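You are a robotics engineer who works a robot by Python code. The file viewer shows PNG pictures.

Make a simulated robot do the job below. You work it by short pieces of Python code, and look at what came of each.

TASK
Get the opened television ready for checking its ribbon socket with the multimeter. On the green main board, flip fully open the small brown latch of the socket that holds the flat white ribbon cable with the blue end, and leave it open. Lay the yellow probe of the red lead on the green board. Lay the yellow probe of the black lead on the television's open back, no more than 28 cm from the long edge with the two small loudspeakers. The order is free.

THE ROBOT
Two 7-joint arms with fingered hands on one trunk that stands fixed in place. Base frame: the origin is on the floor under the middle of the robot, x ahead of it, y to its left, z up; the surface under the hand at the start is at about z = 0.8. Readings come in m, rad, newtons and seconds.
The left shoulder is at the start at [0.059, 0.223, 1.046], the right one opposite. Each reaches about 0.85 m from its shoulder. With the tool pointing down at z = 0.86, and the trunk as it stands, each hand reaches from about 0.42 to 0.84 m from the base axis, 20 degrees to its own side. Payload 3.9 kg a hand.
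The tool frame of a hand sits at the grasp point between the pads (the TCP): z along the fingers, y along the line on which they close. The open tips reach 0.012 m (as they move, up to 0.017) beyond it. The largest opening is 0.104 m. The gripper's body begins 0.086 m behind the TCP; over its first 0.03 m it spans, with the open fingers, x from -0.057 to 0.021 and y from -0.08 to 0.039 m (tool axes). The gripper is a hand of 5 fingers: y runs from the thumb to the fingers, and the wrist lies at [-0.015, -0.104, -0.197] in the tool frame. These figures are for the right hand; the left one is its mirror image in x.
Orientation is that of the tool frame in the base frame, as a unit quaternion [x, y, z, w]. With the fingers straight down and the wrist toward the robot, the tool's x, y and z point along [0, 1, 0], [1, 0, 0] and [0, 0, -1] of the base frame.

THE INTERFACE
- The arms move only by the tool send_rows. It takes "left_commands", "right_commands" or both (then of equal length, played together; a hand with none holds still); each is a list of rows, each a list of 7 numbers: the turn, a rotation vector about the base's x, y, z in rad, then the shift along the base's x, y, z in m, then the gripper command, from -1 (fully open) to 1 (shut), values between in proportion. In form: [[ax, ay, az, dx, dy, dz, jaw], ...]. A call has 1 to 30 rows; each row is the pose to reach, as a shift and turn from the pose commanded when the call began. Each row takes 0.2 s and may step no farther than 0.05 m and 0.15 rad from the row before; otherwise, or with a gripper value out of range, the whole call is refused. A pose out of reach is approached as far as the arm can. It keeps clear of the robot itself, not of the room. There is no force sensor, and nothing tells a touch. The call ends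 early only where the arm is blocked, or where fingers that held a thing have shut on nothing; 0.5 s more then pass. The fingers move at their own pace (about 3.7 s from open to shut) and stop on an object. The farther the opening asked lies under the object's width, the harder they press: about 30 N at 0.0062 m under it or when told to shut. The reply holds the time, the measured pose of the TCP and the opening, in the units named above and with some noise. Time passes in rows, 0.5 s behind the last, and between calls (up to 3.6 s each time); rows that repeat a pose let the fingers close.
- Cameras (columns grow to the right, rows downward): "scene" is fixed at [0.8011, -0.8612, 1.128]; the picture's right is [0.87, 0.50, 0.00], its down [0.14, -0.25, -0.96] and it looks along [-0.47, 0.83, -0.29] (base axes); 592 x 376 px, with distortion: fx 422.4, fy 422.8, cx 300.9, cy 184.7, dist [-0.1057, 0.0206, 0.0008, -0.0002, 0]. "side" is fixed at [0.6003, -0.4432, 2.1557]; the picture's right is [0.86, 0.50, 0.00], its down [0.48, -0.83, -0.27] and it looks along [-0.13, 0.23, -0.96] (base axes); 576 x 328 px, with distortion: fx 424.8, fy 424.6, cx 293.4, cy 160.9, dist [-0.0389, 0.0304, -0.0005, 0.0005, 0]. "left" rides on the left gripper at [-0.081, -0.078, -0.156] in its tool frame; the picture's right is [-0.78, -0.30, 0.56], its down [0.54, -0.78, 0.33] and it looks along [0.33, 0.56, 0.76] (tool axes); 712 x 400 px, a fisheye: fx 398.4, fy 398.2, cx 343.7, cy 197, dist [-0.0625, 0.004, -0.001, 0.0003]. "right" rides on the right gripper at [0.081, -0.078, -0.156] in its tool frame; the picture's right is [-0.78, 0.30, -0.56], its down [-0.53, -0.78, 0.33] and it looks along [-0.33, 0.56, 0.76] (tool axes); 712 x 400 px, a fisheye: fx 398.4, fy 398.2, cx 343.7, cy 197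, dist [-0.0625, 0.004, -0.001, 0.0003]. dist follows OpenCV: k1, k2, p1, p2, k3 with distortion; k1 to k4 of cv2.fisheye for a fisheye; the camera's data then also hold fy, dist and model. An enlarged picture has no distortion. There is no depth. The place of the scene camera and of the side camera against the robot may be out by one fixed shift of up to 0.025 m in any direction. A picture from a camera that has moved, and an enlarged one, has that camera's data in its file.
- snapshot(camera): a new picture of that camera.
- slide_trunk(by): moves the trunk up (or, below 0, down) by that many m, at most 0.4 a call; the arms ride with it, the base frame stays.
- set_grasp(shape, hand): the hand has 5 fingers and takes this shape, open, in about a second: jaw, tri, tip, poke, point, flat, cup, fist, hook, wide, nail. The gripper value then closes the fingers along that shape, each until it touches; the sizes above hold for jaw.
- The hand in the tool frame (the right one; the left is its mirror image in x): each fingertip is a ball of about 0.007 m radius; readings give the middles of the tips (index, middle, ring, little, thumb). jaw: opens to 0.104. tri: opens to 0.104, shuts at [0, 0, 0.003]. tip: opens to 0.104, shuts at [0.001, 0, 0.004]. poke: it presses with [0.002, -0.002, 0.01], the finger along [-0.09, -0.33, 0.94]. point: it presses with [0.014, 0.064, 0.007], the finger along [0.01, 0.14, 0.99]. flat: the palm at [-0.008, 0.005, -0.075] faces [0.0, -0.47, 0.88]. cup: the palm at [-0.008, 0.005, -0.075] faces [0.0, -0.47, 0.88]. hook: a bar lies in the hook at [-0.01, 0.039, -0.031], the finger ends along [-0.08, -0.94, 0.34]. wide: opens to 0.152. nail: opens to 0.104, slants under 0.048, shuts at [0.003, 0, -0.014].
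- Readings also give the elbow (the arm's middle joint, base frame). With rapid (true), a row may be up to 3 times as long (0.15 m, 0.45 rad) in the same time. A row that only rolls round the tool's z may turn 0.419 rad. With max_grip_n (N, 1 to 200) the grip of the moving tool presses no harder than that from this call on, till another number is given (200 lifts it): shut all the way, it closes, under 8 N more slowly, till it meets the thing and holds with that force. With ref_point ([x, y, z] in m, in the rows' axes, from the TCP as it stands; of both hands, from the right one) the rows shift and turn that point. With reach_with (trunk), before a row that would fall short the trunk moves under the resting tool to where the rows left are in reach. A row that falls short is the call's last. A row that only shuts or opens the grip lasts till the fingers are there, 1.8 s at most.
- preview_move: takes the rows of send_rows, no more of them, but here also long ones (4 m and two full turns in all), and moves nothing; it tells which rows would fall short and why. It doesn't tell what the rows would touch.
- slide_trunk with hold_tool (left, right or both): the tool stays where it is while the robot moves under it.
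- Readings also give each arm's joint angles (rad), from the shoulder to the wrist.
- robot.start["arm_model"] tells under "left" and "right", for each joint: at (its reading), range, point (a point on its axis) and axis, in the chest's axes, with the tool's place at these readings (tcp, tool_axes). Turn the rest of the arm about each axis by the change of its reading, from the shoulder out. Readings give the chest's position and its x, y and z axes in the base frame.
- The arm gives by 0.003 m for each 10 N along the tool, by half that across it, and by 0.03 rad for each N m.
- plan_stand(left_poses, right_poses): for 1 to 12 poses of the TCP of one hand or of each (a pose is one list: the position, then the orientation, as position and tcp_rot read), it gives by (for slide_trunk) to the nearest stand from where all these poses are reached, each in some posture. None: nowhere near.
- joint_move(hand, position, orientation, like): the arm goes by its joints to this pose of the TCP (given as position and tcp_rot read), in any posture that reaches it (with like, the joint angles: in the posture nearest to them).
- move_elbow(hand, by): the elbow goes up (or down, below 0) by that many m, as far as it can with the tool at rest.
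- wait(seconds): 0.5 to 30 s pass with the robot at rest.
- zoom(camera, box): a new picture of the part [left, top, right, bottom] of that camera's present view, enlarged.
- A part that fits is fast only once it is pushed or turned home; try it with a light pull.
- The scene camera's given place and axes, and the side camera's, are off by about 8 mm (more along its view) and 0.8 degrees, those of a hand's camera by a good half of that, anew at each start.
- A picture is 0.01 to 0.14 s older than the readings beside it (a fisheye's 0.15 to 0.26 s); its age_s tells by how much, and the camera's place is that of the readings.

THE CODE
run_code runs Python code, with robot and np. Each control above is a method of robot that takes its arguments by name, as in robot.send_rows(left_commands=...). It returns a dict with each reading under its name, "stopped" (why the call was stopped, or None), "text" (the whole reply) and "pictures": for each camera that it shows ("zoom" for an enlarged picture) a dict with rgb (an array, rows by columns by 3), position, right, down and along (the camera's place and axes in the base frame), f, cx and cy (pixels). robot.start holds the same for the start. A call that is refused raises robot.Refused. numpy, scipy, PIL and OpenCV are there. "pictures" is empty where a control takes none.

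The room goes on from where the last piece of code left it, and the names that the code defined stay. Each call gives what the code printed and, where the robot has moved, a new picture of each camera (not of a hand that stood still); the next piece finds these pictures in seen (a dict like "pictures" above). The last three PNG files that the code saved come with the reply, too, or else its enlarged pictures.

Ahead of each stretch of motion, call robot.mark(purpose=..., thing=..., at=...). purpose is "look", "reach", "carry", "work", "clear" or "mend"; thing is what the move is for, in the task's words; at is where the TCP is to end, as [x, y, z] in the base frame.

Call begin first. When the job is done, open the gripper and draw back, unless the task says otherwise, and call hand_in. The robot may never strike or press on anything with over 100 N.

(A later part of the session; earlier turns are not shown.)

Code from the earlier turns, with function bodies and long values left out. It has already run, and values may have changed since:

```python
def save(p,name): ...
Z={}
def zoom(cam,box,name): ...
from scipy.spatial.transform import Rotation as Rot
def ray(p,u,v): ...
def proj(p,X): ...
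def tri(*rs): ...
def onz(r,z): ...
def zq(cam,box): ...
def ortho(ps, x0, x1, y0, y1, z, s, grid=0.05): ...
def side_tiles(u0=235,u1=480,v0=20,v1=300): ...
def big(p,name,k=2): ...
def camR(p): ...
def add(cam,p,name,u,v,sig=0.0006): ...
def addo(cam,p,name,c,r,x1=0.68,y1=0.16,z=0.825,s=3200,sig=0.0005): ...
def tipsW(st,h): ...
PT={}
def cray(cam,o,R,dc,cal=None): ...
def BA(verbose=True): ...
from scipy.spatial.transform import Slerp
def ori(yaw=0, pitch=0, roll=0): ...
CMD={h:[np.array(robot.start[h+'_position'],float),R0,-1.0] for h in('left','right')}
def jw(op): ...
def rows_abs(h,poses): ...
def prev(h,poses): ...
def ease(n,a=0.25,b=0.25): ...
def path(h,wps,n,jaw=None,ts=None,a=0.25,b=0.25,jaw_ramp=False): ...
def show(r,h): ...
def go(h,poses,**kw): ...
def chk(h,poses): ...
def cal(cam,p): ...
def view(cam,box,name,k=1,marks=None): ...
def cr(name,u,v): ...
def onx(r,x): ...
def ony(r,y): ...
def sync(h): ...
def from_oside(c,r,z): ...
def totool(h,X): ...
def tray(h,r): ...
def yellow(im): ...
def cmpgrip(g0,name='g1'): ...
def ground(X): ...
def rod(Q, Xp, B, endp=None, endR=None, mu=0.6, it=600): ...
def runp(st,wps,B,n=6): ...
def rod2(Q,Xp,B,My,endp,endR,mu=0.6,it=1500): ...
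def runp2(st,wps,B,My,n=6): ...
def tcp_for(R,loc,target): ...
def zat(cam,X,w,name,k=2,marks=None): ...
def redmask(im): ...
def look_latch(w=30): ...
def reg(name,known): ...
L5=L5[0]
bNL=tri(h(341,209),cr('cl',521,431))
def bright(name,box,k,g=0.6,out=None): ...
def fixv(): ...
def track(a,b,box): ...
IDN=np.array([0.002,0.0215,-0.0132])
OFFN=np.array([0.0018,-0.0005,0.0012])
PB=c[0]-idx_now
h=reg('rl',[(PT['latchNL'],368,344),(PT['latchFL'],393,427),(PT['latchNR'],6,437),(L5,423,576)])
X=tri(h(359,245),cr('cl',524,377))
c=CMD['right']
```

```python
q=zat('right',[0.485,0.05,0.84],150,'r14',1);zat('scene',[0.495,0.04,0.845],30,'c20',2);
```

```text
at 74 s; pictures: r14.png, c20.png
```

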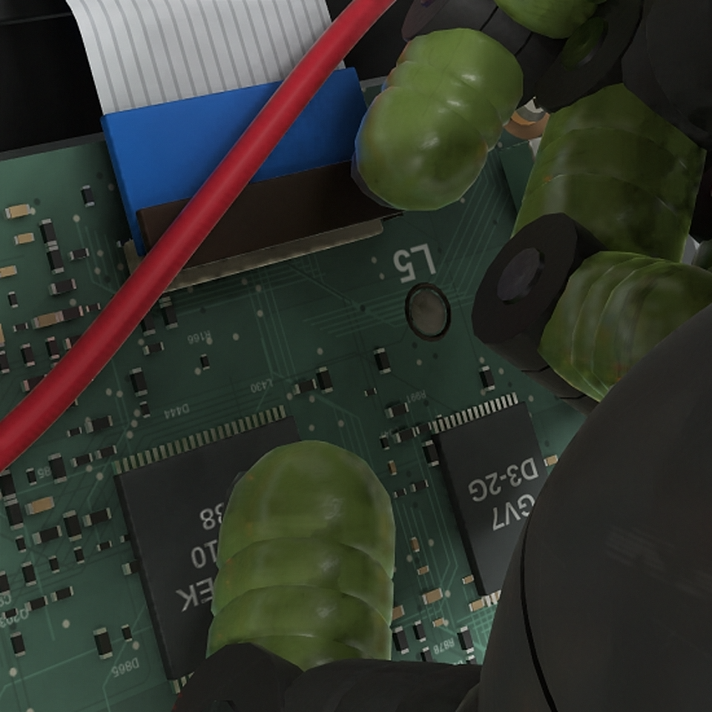

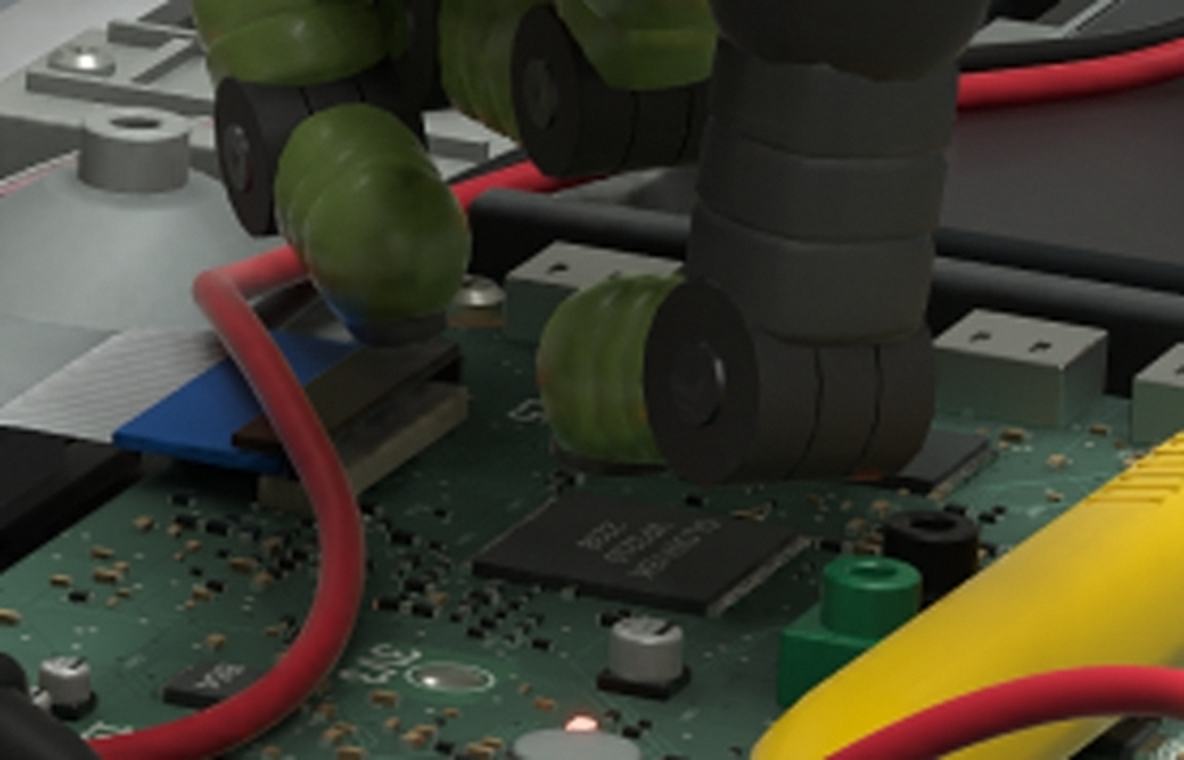

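```python
h=reg('r14',[(PT['blueNR'],104,116),(PT['latchNR'],140,211),(L5,428,312),(bNL[0],355,68)])
X=tri(h(311,524),cr('c20',634,371));print('thumb',X,'index',tri(h(423,146),cr('c20',390,240)));th=X[0]
print('nail side',tri(h(234,483),cr('c20',556,450)))
c=CMD['right'];THL=np.array([0.002,-0.0217,-0.0148])
OFFT=th-(c[0]+c[1].apply(THL));Rl=ori(137,-3,0)
PBT=-Rl.apply(THL)-OFFT
ps=path('right',[(PBT+[0.4865,0.053,0.8465],Rl),(PBT+[0.4845,0.056,0.8428],Rl)],6,b=0.45)
robot.mark(purpose='mend',thing='small brown latch of the ribbon socket',at=[float(x) for x in ps[-1][0]])
r=go('right',ps)
LC=np.array([0.472,0.056,0.84])
look_latch(28);bright('cl',(200,150,900,650),2)
```

```text
shift [-0.0016  0.0027  0.0023]
thumb (array([0.4989, 0.0384, 0.8468]), [0.0001635591200786912, 0.0001635591200786735]) index (array([0.4673, 0.067 , 0.8459]), [4.9343251322598724e-05, 4.9343251322711176e-05])
nail side (array([0.4935, 0.0359, 0.8399]), [0.00013592153759039928, 0.0001359215375904208])
t 75.4 stopped None
right pos [0.4682, 0.071, 0.831] cmd [0.4676 0.0702 0.8306] rot err deg [-0.0734  0.1652 -0.0716] gap 0.0271
tips tool [[0.0023, 0.0208, -0.013], [-0.0096, -0.0039, -0.0469], [-0.0254, -0.0073, -0.0552], [-0.0358, -0.0082, -0.0613], [0.0014, -0.0221, -0.0136]]
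tips base
 [[0.452  0.0831 0.8451]
 [0.4795 0.0737 0.8776]
 [0.4931 0.0827 0.8857]
 [0.5011 0.0894 0.8917]
 [0.4839 0.0544 0.8434]]
joints [1.489, 0.093, -1.197, 1.159, 1.878, -1.625, -1.319] elbow [0.3803, -0.2356, 0.9708] chest [0.0234, 0.001, 1.0521]
at 75 s; pictures: scene, right, side, cl.png, rl.png, cl_b.png
```

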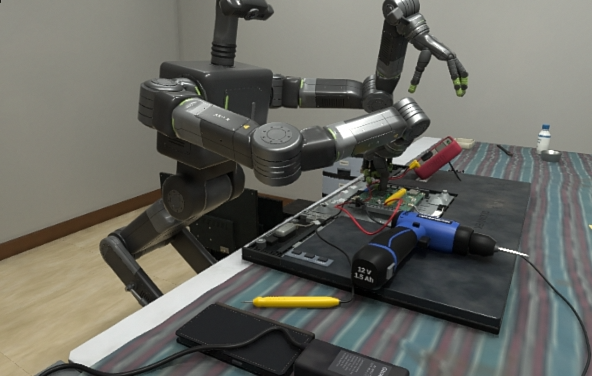

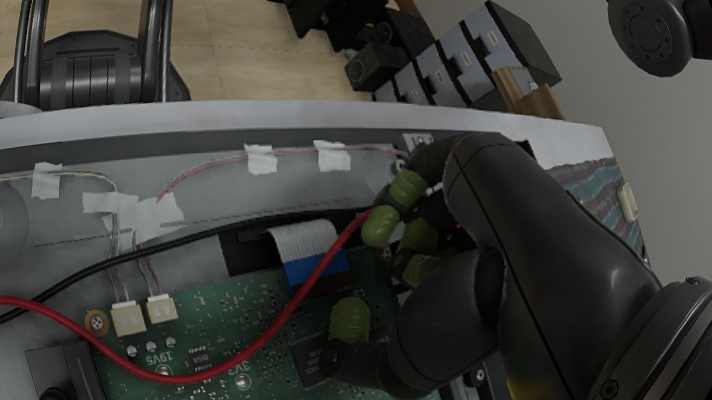

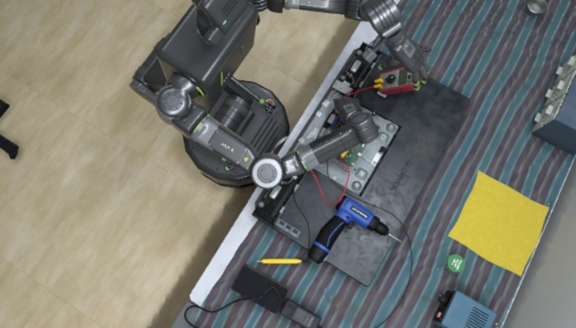

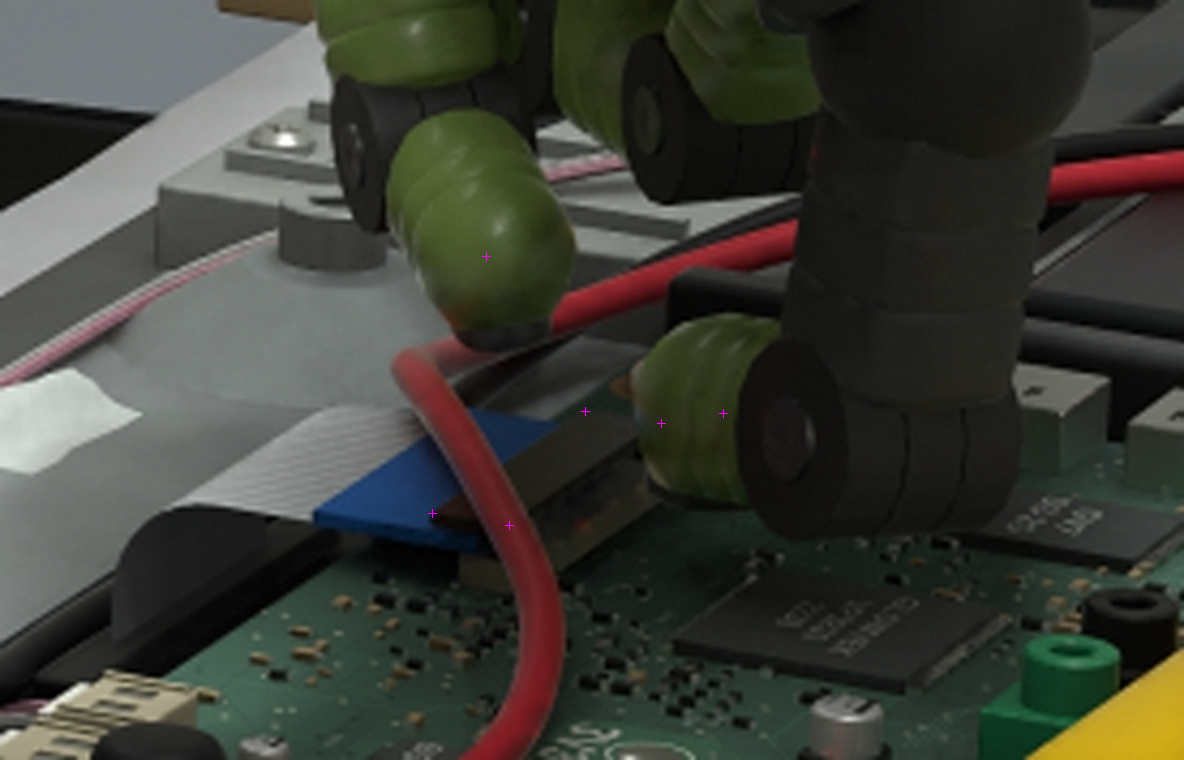

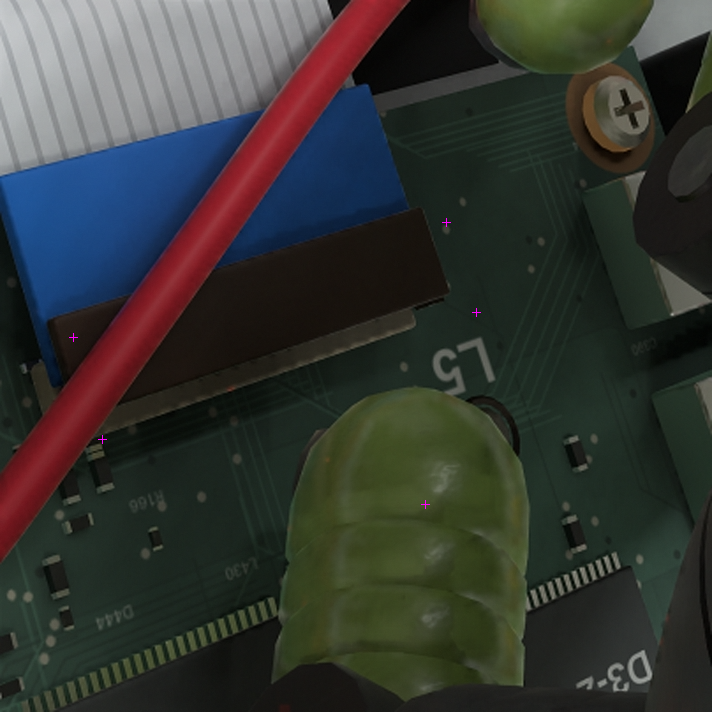

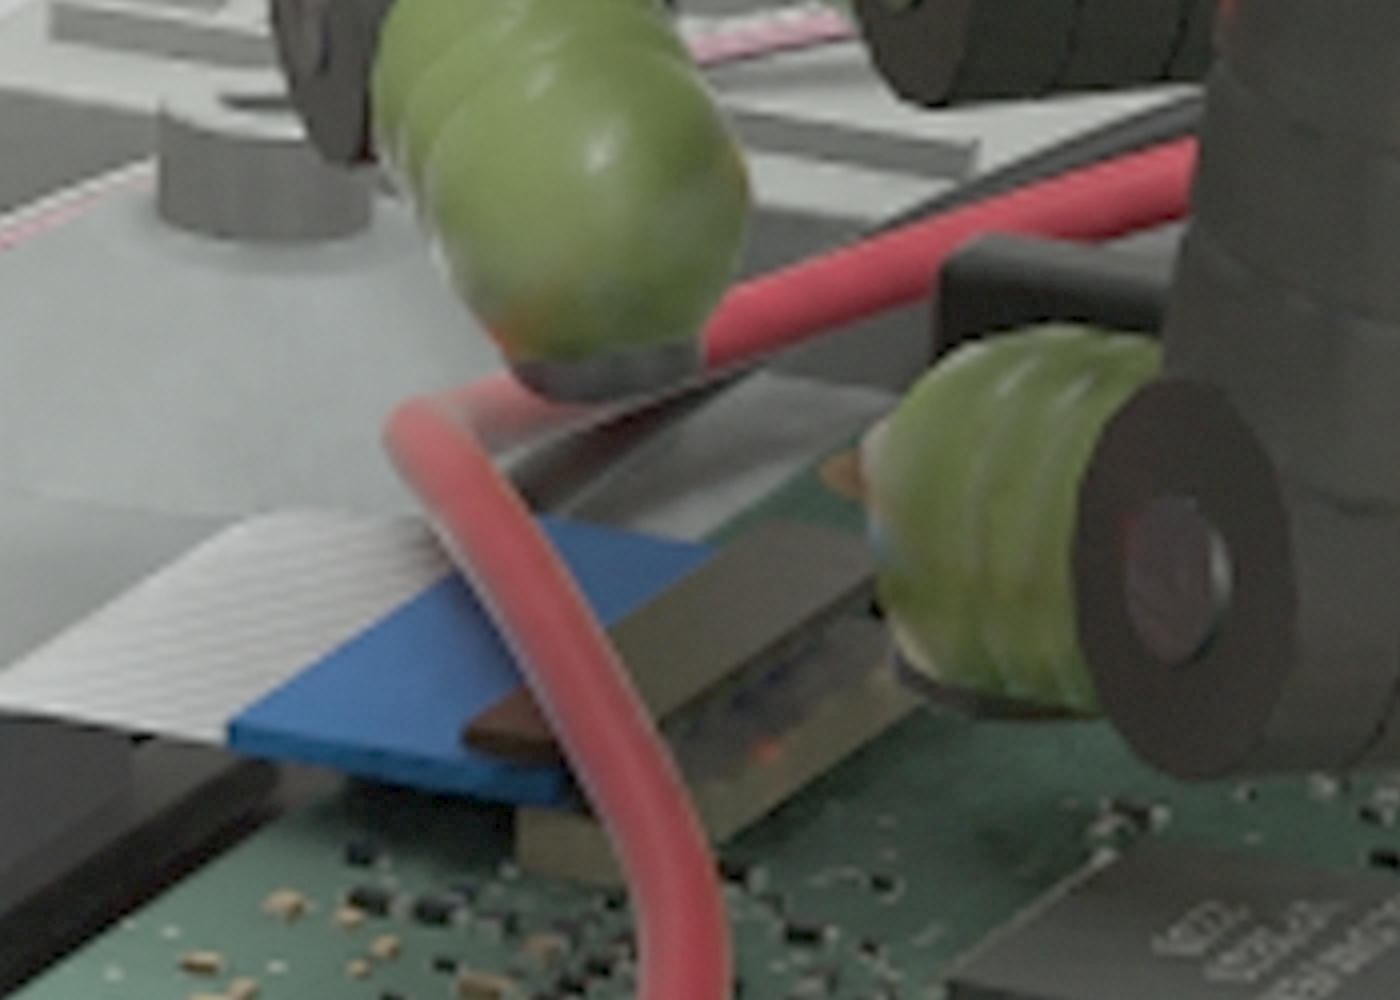

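```python
h=reg('rl',[(PT['latchNL'],423,208),(PT['latchFL'],449,291),(PT['latchNR'],50,320),(bNL[0],368,85)])
X=tri(h(413,503),cr('cl',730,408));print('thumb',X);th=X[0]
c=CMD['right'];PBT=c[0]-th;REF=Z['cl']
r=go('right',[(PBT+t,c[1],c[2]) for t in ([0.4838,0.056,0.8418],[0.4822,0.056,0.8412],[0.4804,0.0562,0.8412],[0.4788,0.0565,0.8412])])
look_latch(28);bright('cl',(200,150,900,650),2)
```

```text
shift [0.0017 0.0003 0.0018]
thumb (array([0.485 , 0.0542, 0.8442]), [0.0003811526108026983, 0.0003811526108025564])
t 76.5 stopped None
right pos [0.4636, 0.0726, 0.8269] cmd [0.4614 0.0726 0.8276] rot err deg [ 0.018  -0.0449 -0.0771] gap 0.0271
tips tool [[0.0023, 0.0208, -0.013], [-0.0096, -0.0039, -0.0469], [-0.0254, -0.0073, -0.0552], [-0.0358, -0.0082, -0.0613], [0.0014, -0.0221, -0.0136]]
tips base
 [[0.4473 0.0846 0.841 ]
 [0.4748 0.0753 0.8735]
 [0.4883 0.0842 0.8817]
 [0.4963 0.0909 0.8877]
 [0.4793 0.056  0.8393]]
joints [1.477, 0.096, -1.199, 1.185, 1.871, -1.613, -1.304] elbow [0.3769, -0.235, 0.9667] chest [0.0235, 0.001, 1.0522]
at 76 s; pictures: scene, right, side, cl.png, rl.png, cl_b.png
```

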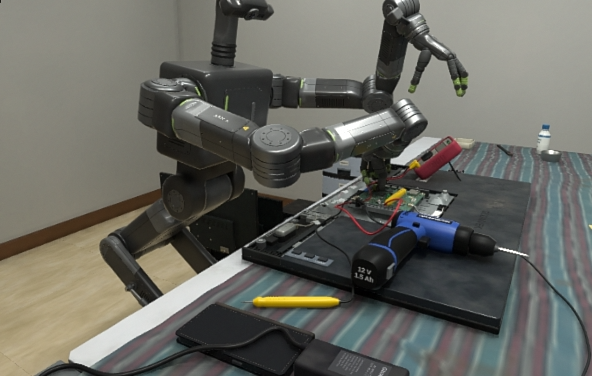

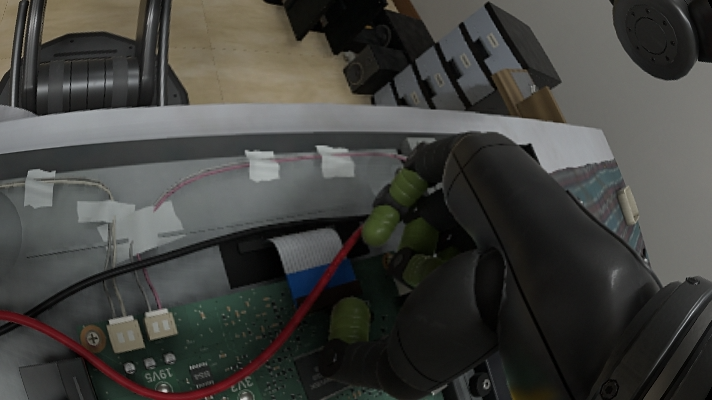

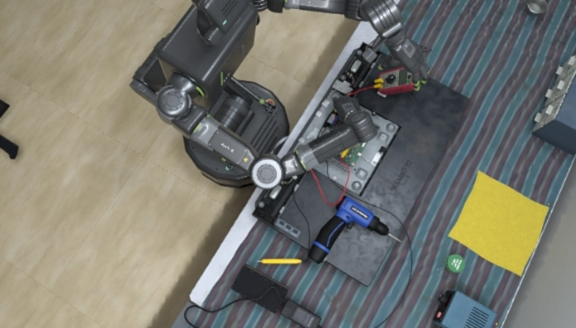

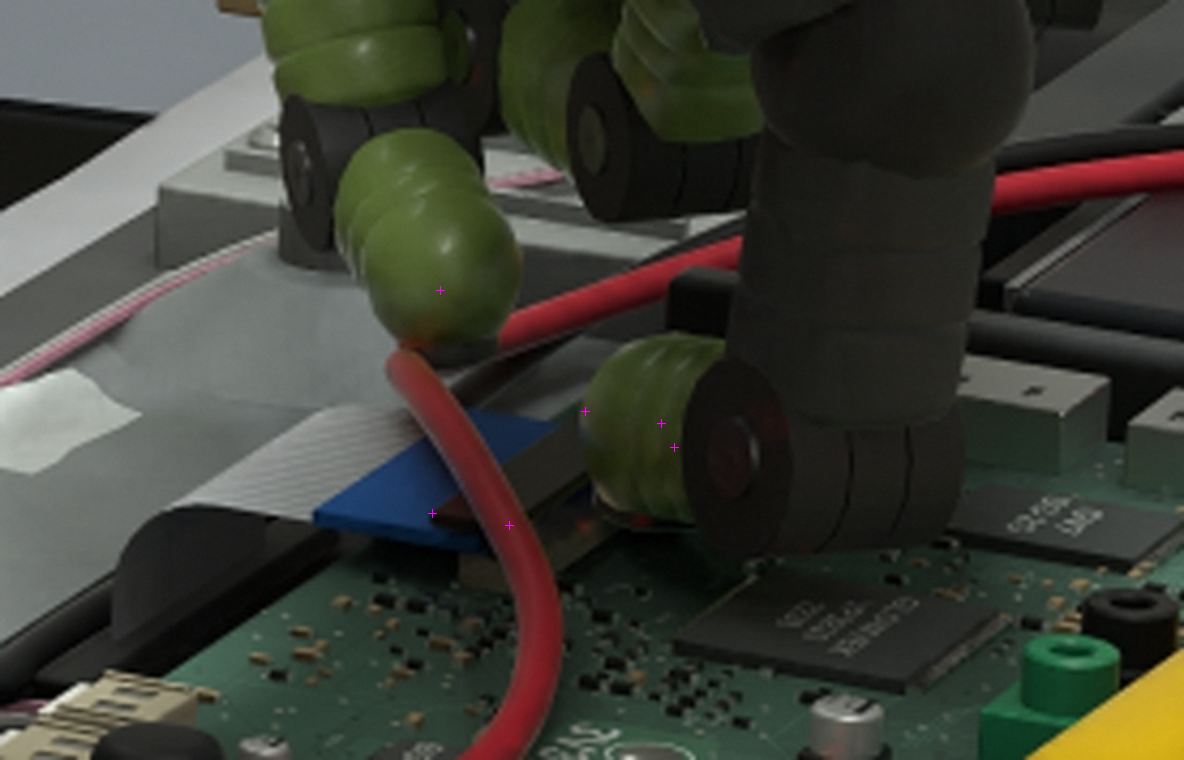

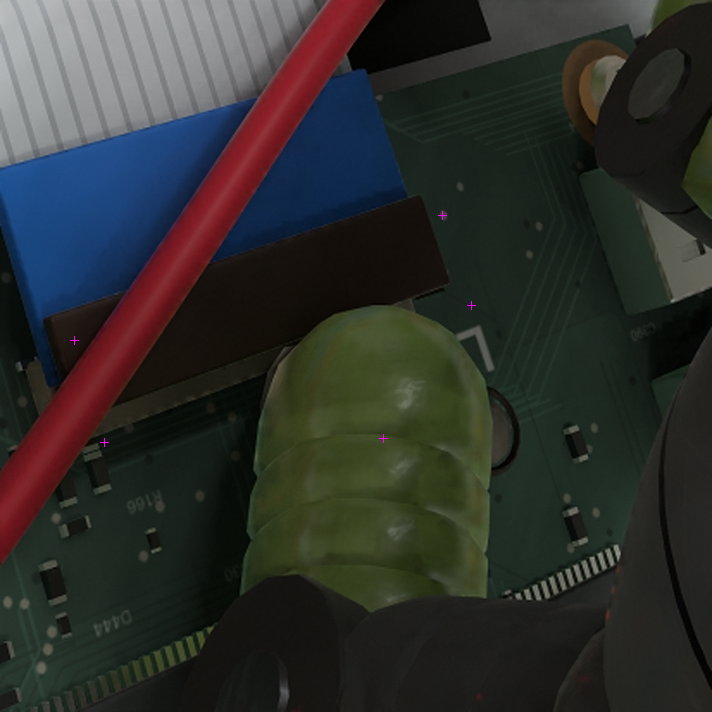

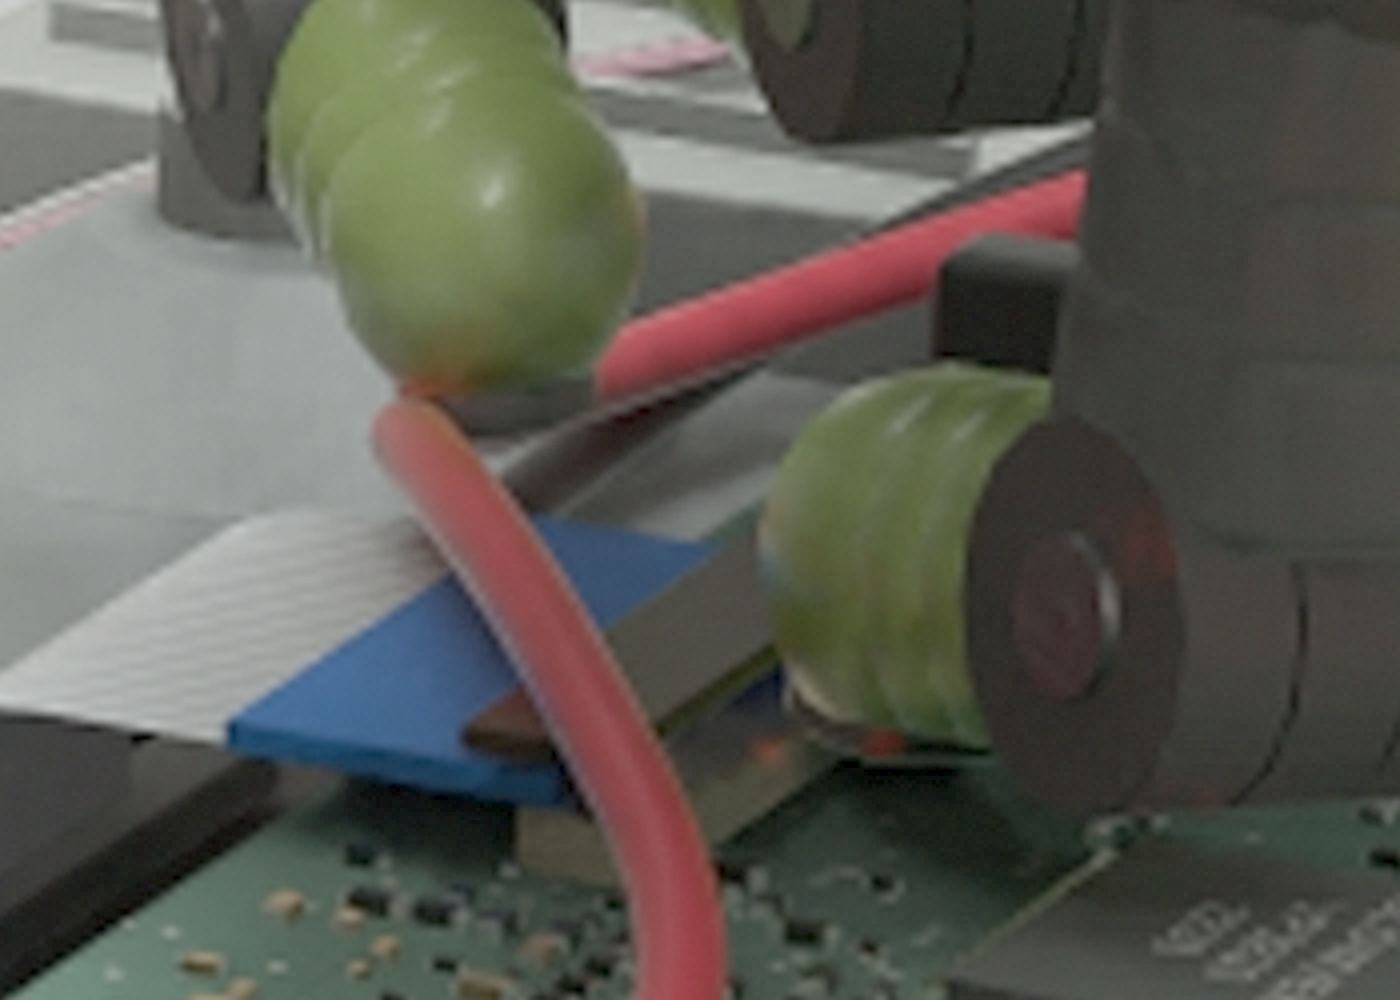

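```python
h=reg('rl',[(PT['latchNL'],421,196),(PT['latchFL'],448,280),(PT['latchNR'],45,318),(bNL[0],363,69)])
X=tri(h(380,417),cr('cl',678,429));print('thumb',X)
c=CMD['right']
r=go('right',[(PBT+t,c[1],c[2]) for t in ([0.4778,0.0567,0.8408],[0.4768,0.057,0.8408])])
look_latch(28);bright('cl',(200,150,900,650),2)
```

```text
shift [ 0.002   0.0014 -0.0001]
thumb (array([0.4796, 0.0564, 0.8409]), [0.00018065296920741255, 0.0001806529692071967])
t 77.1 stopped None
right pos [0.4622, 0.0724, 0.8269] cmd [0.4594 0.0731 0.8272] rot err deg [ 0.018  -0.0449 -0.0771] gap 0.0283
tips tool [[0.0023, 0.0208, -0.013], [-0.0096, -0.0039, -0.0469], [-0.0254, -0.0073, -0.0552], [-0.0358, -0.0082, -0.0613], [0.0011, -0.0228, -0.0156]]
tips base
 [[0.4459 0.0844 0.841 ]
 [0.4734 0.0751 0.8735]
 [0.4869 0.084  0.8817]
 [0.4949 0.0907 0.8877]
 [0.4787 0.0555 0.8413]]
joints [1.477, 0.099, -1.199, 1.196, 1.871, -1.613, -1.297] elbow [0.3756, -0.2385, 0.9653] chest [0.024, 0.001, 1.0522]
at 77 s; pictures: scene, side, cl.png, rl.png, cl_b.png
```

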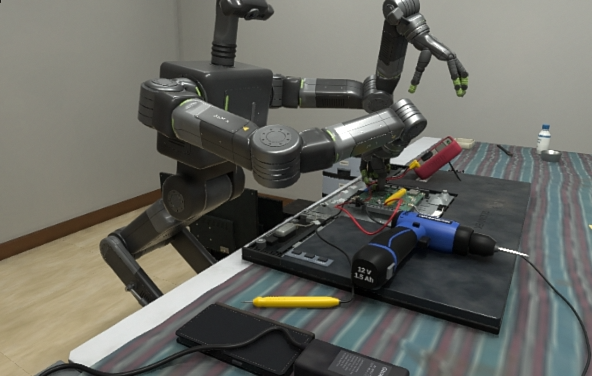

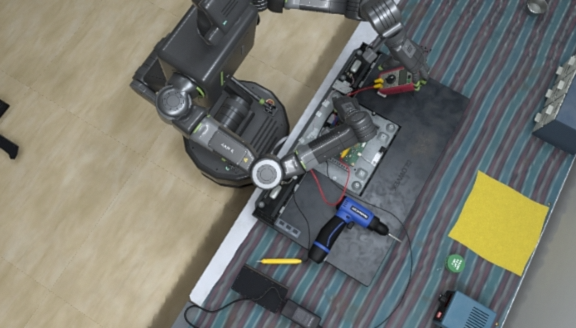

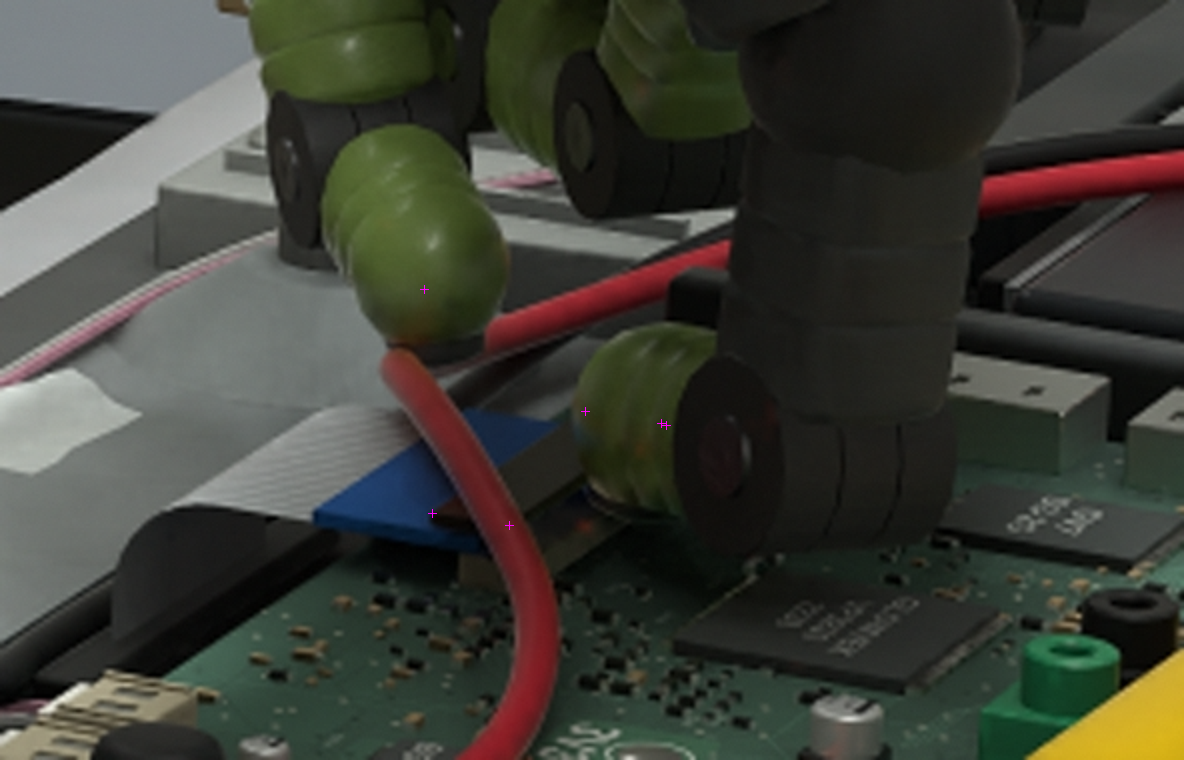

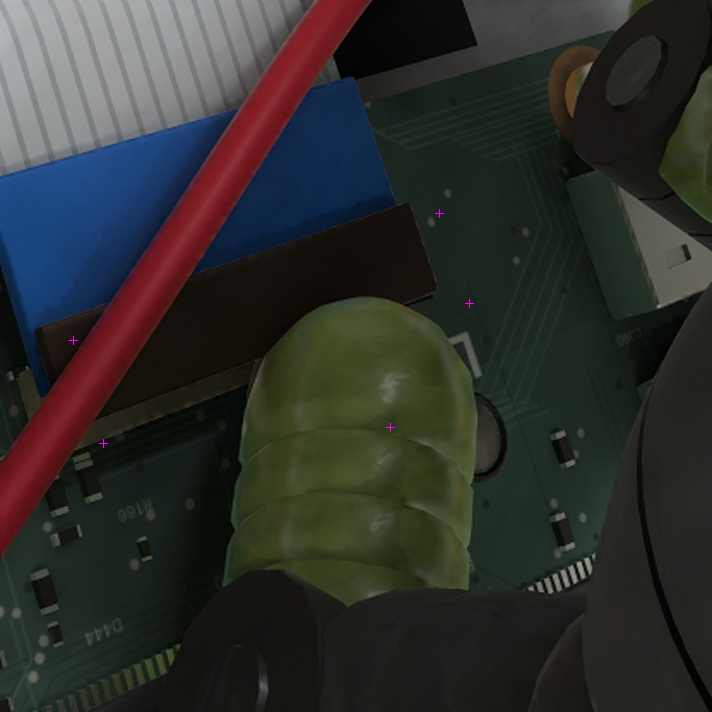

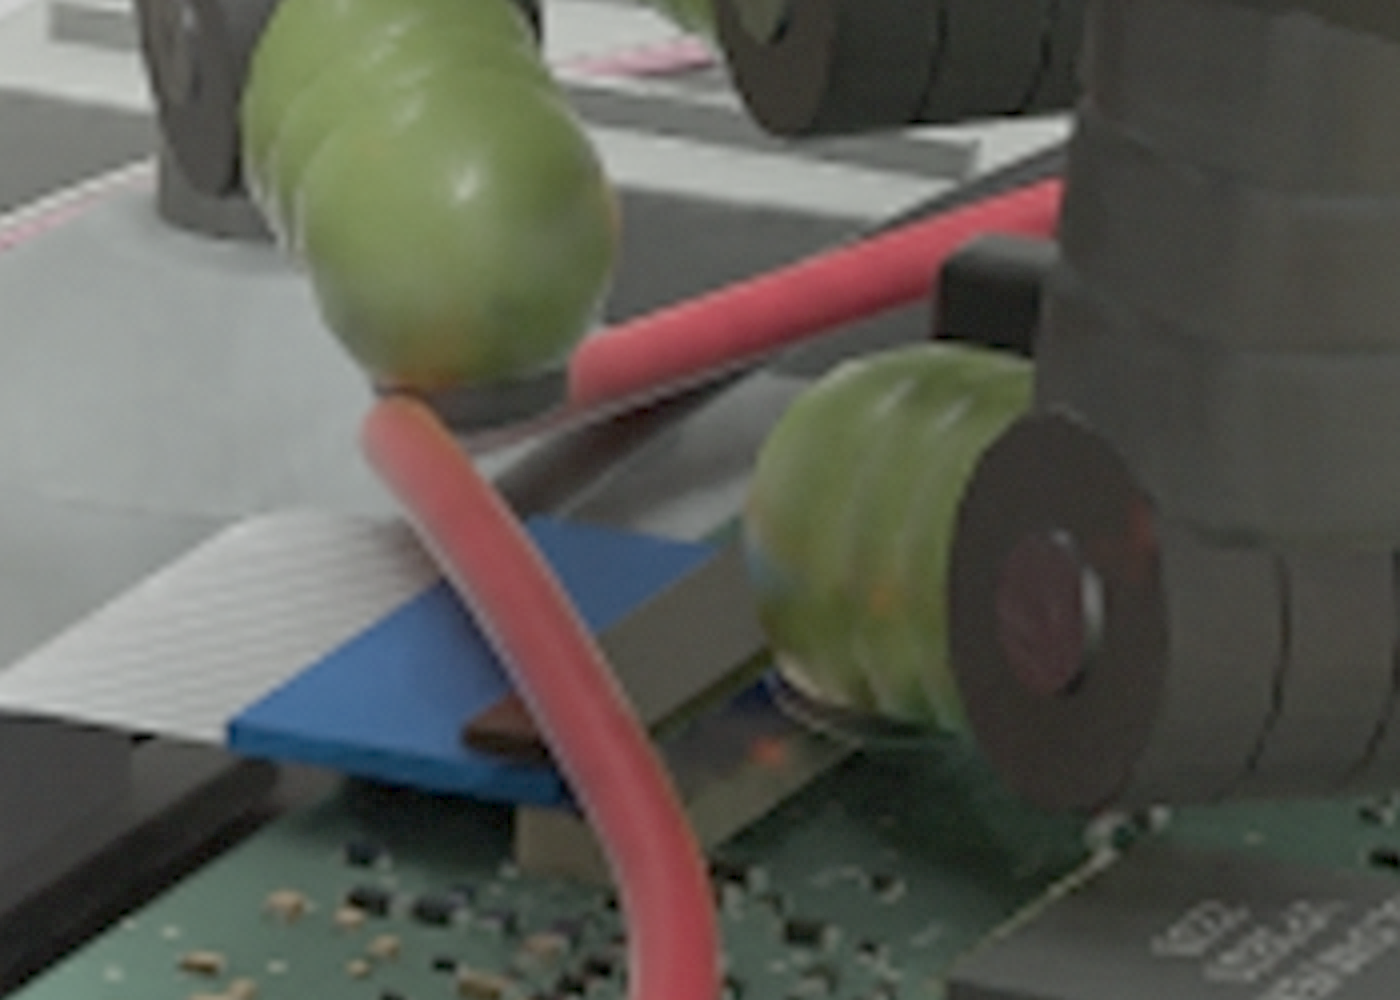

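```python
h=reg('rl',[(PT['latchNL'],410,204),(PT['latchFL'],437,288),(PT['latchNR'],36,328),(bNL[0],353,77)])
X=tri(h(365,408),cr('cl',669,419));print('thumb',X)
c=CMD['right']
r=go('right',[(PBT+t,c[1],c[2]) for t in ([0.4768,0.057,0.8425],[0.4768,0.057,0.8442])])
look_latch(28);bright('cl',(200,150,900,650),2)
print('latch corner shift px',track(REF,Z['cl'],(420,500,465,535)))
```

```text
shift [0.0016 0.0017 0.001 ]
thumb (array([0.4785, 0.0563, 0.8415]), [0.00013930506752481673, 0.00013930506752469815])
t 77.9 stopped None
right pos [0.4619, 0.0734, 0.8285] cmd [0.4594 0.0731 0.8306] rot err deg [-0.0722  0.1624  0.0334] gap 0.028
tips tool [[0.0023, 0.0208, -0.013], [-0.0096, -0.0039, -0.0469], [-0.0254, -0.0073, -0.0552], [-0.0358, -0.0082, -0.0613], [0.0008, -0.0225, -0.0143]]
tips base
 [[0.4457 0.0854 0.8426]
 [0.4732 0.0762 0.8751]
 [0.4868 0.0851 0.8832]
 [0.4948 0.0919 0.8892]
 [0.4784 0.057  0.8416]]
joints [1.489, 0.103, -1.22, 1.197, 1.892, -1.599, -1.299] elbow [0.3787, -0.2367, 0.9701] chest [0.024, 0.0011, 1.0526]
latch corner shift px [-0.3943  0.1466]
at 78 s; pictures: scene, side, cl.png, rl.png, cl_b.png
```

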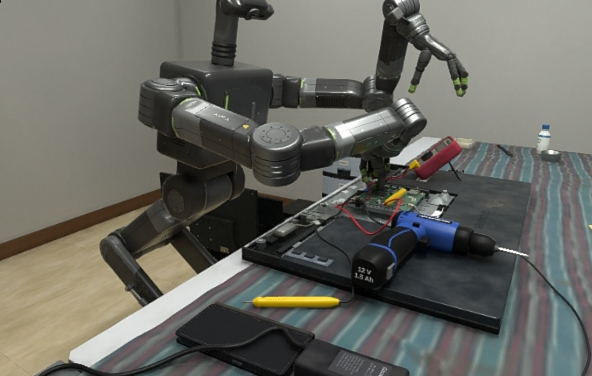

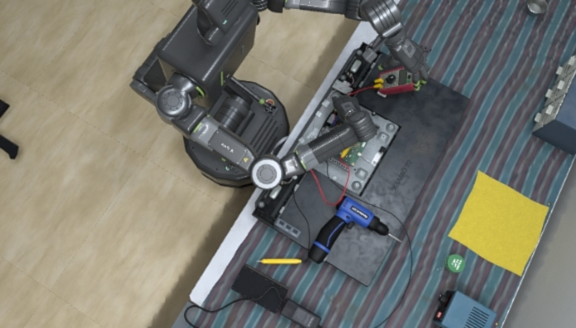

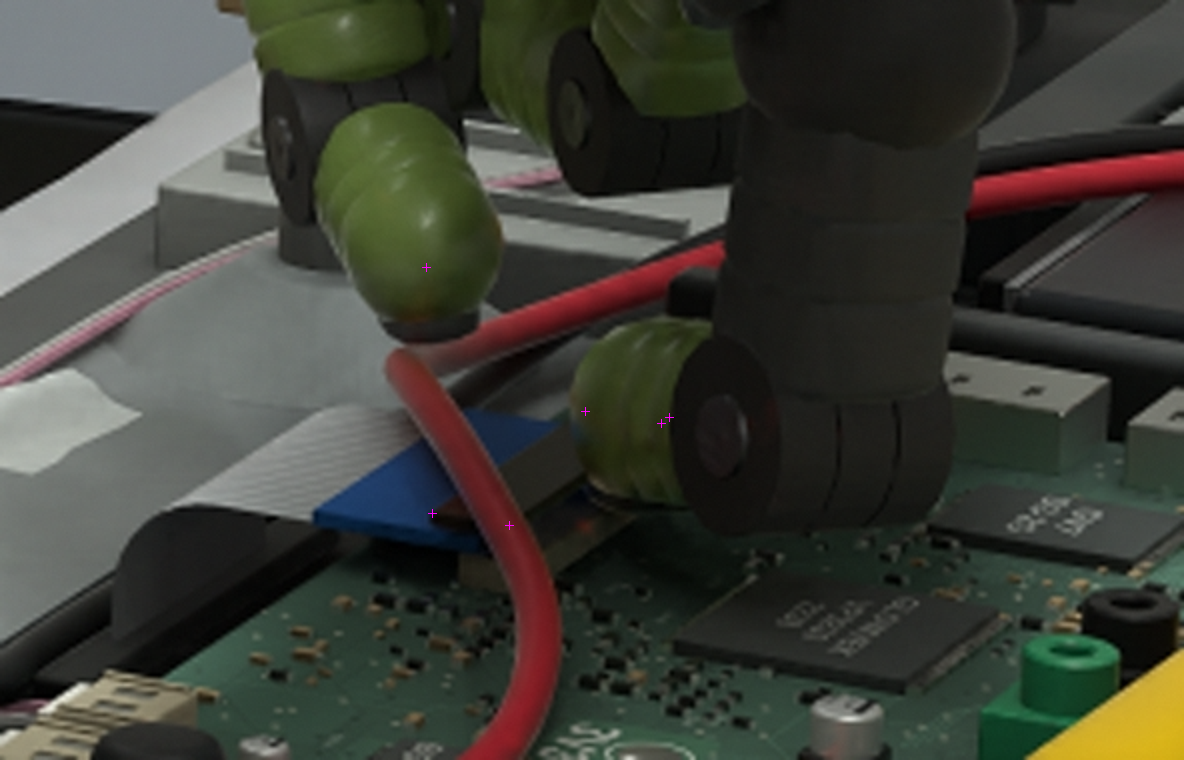

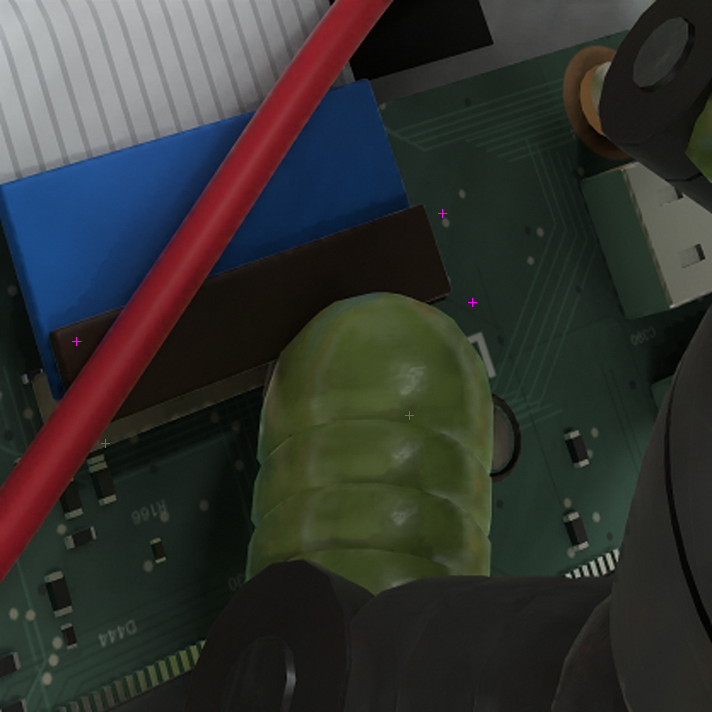

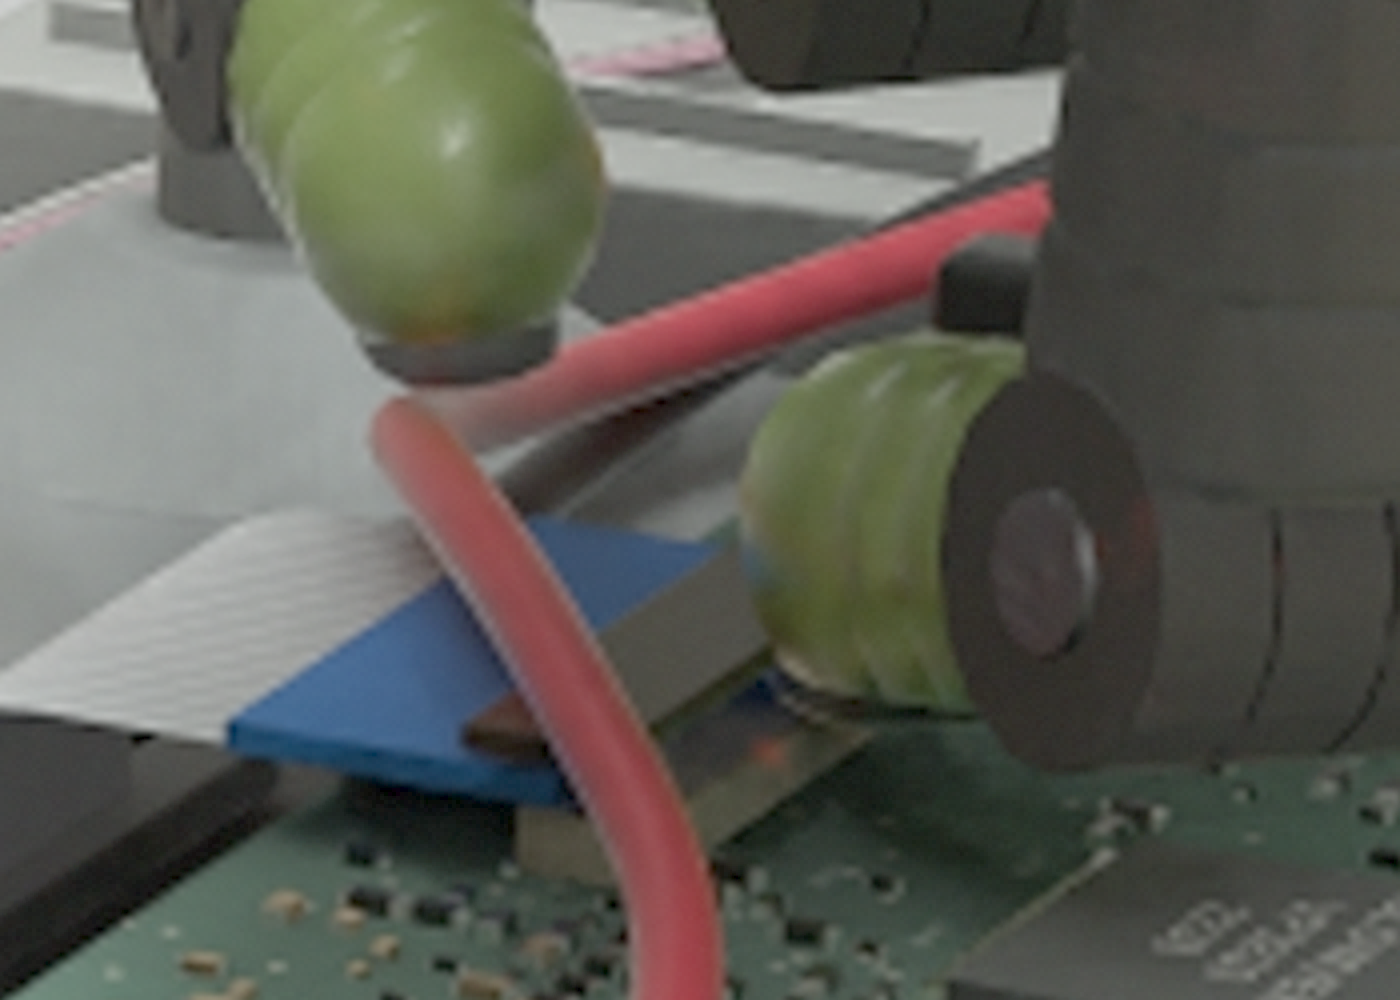

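```python
c=CMD['right'];R1=ori(137,1,0);sl=Slerp([0,1],Rot.concatenate([c[1],R1]))
endp=PB+np.array([0.4672,0.0795,0.8405])
robot.mark(purpose='mend',thing='small brown latch of the ribbon socket',at=[float(x) for x in endp])
ps=[(PBT+[0.4780,0.0568,0.8420],c[1],c[2]),(PBT+[0.4815,0.0558,0.8414],c[1],c[2]),(PBT+[0.4855,0.055,0.8420],c[1],c[2])]
a=ps[-1][0]
for s,dz in ((0.35,0.002),(0.7,0.0025),(0.92,0.0015),(1,0.0)): ps.append((a+(endp-a)*s+[0,0,dz],sl(s),c[2]))
for p in ps: print(p[0], p[0]+p[1].apply(IDN)+OFFN)
r=go('right',ps)
LC=np.array([0.467,0.063,0.84])
look_latch(28);bright('cl',(250,150,950,650),2)
```

```text
[0.4606 0.0729 0.8284] [0.4458 0.0851 0.8439]
[0.4641 0.0719 0.8278] [0.4493 0.0841 0.8433]
[0.4681 0.0711 0.8284] [0.4533 0.0833 0.8439]
[0.4726 0.0701 0.8297] [0.4576 0.0826 0.8447]
[0.4772 0.0692 0.8295] [0.4619 0.0819 0.844 ]
[0.4801 0.0686 0.8281] [0.4647 0.0814 0.8422]
[0.4811 0.0684 0.8264] [0.4657 0.0813 0.8404]
t 79.9 stopped None
right pos [0.4833, 0.0676, 0.825] cmd [0.4811 0.0684 0.8264] rot err deg [-0.337  -0.0863  0.0275] gap 0.0274
tips tool [[0.0023, 0.0208, -0.013], [-0.0096, -0.0039, -0.0469], [-0.0254, -0.0073, -0.0552], [-0.0358, -0.0082, -0.0613], [0.0023, -0.0217, -0.0154]]
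tips base
 [[0.4663 0.0803 0.8375]
 [0.492  0.0728 0.8719]
 [0.5052 0.0822 0.8803]
 [0.5128 0.0893 0.8864]
 [0.4974 0.0514 0.8409]]
joints [1.522, 0.072, -1.241, 1.117, 1.845, -1.623, -1.342] elbow [0.379, -0.2269, 0.98] chest [0.0233, 0.001, 1.0526]
at 80 s; pictures: scene, right, side, cl.png, rl.png, cl_b.png
```

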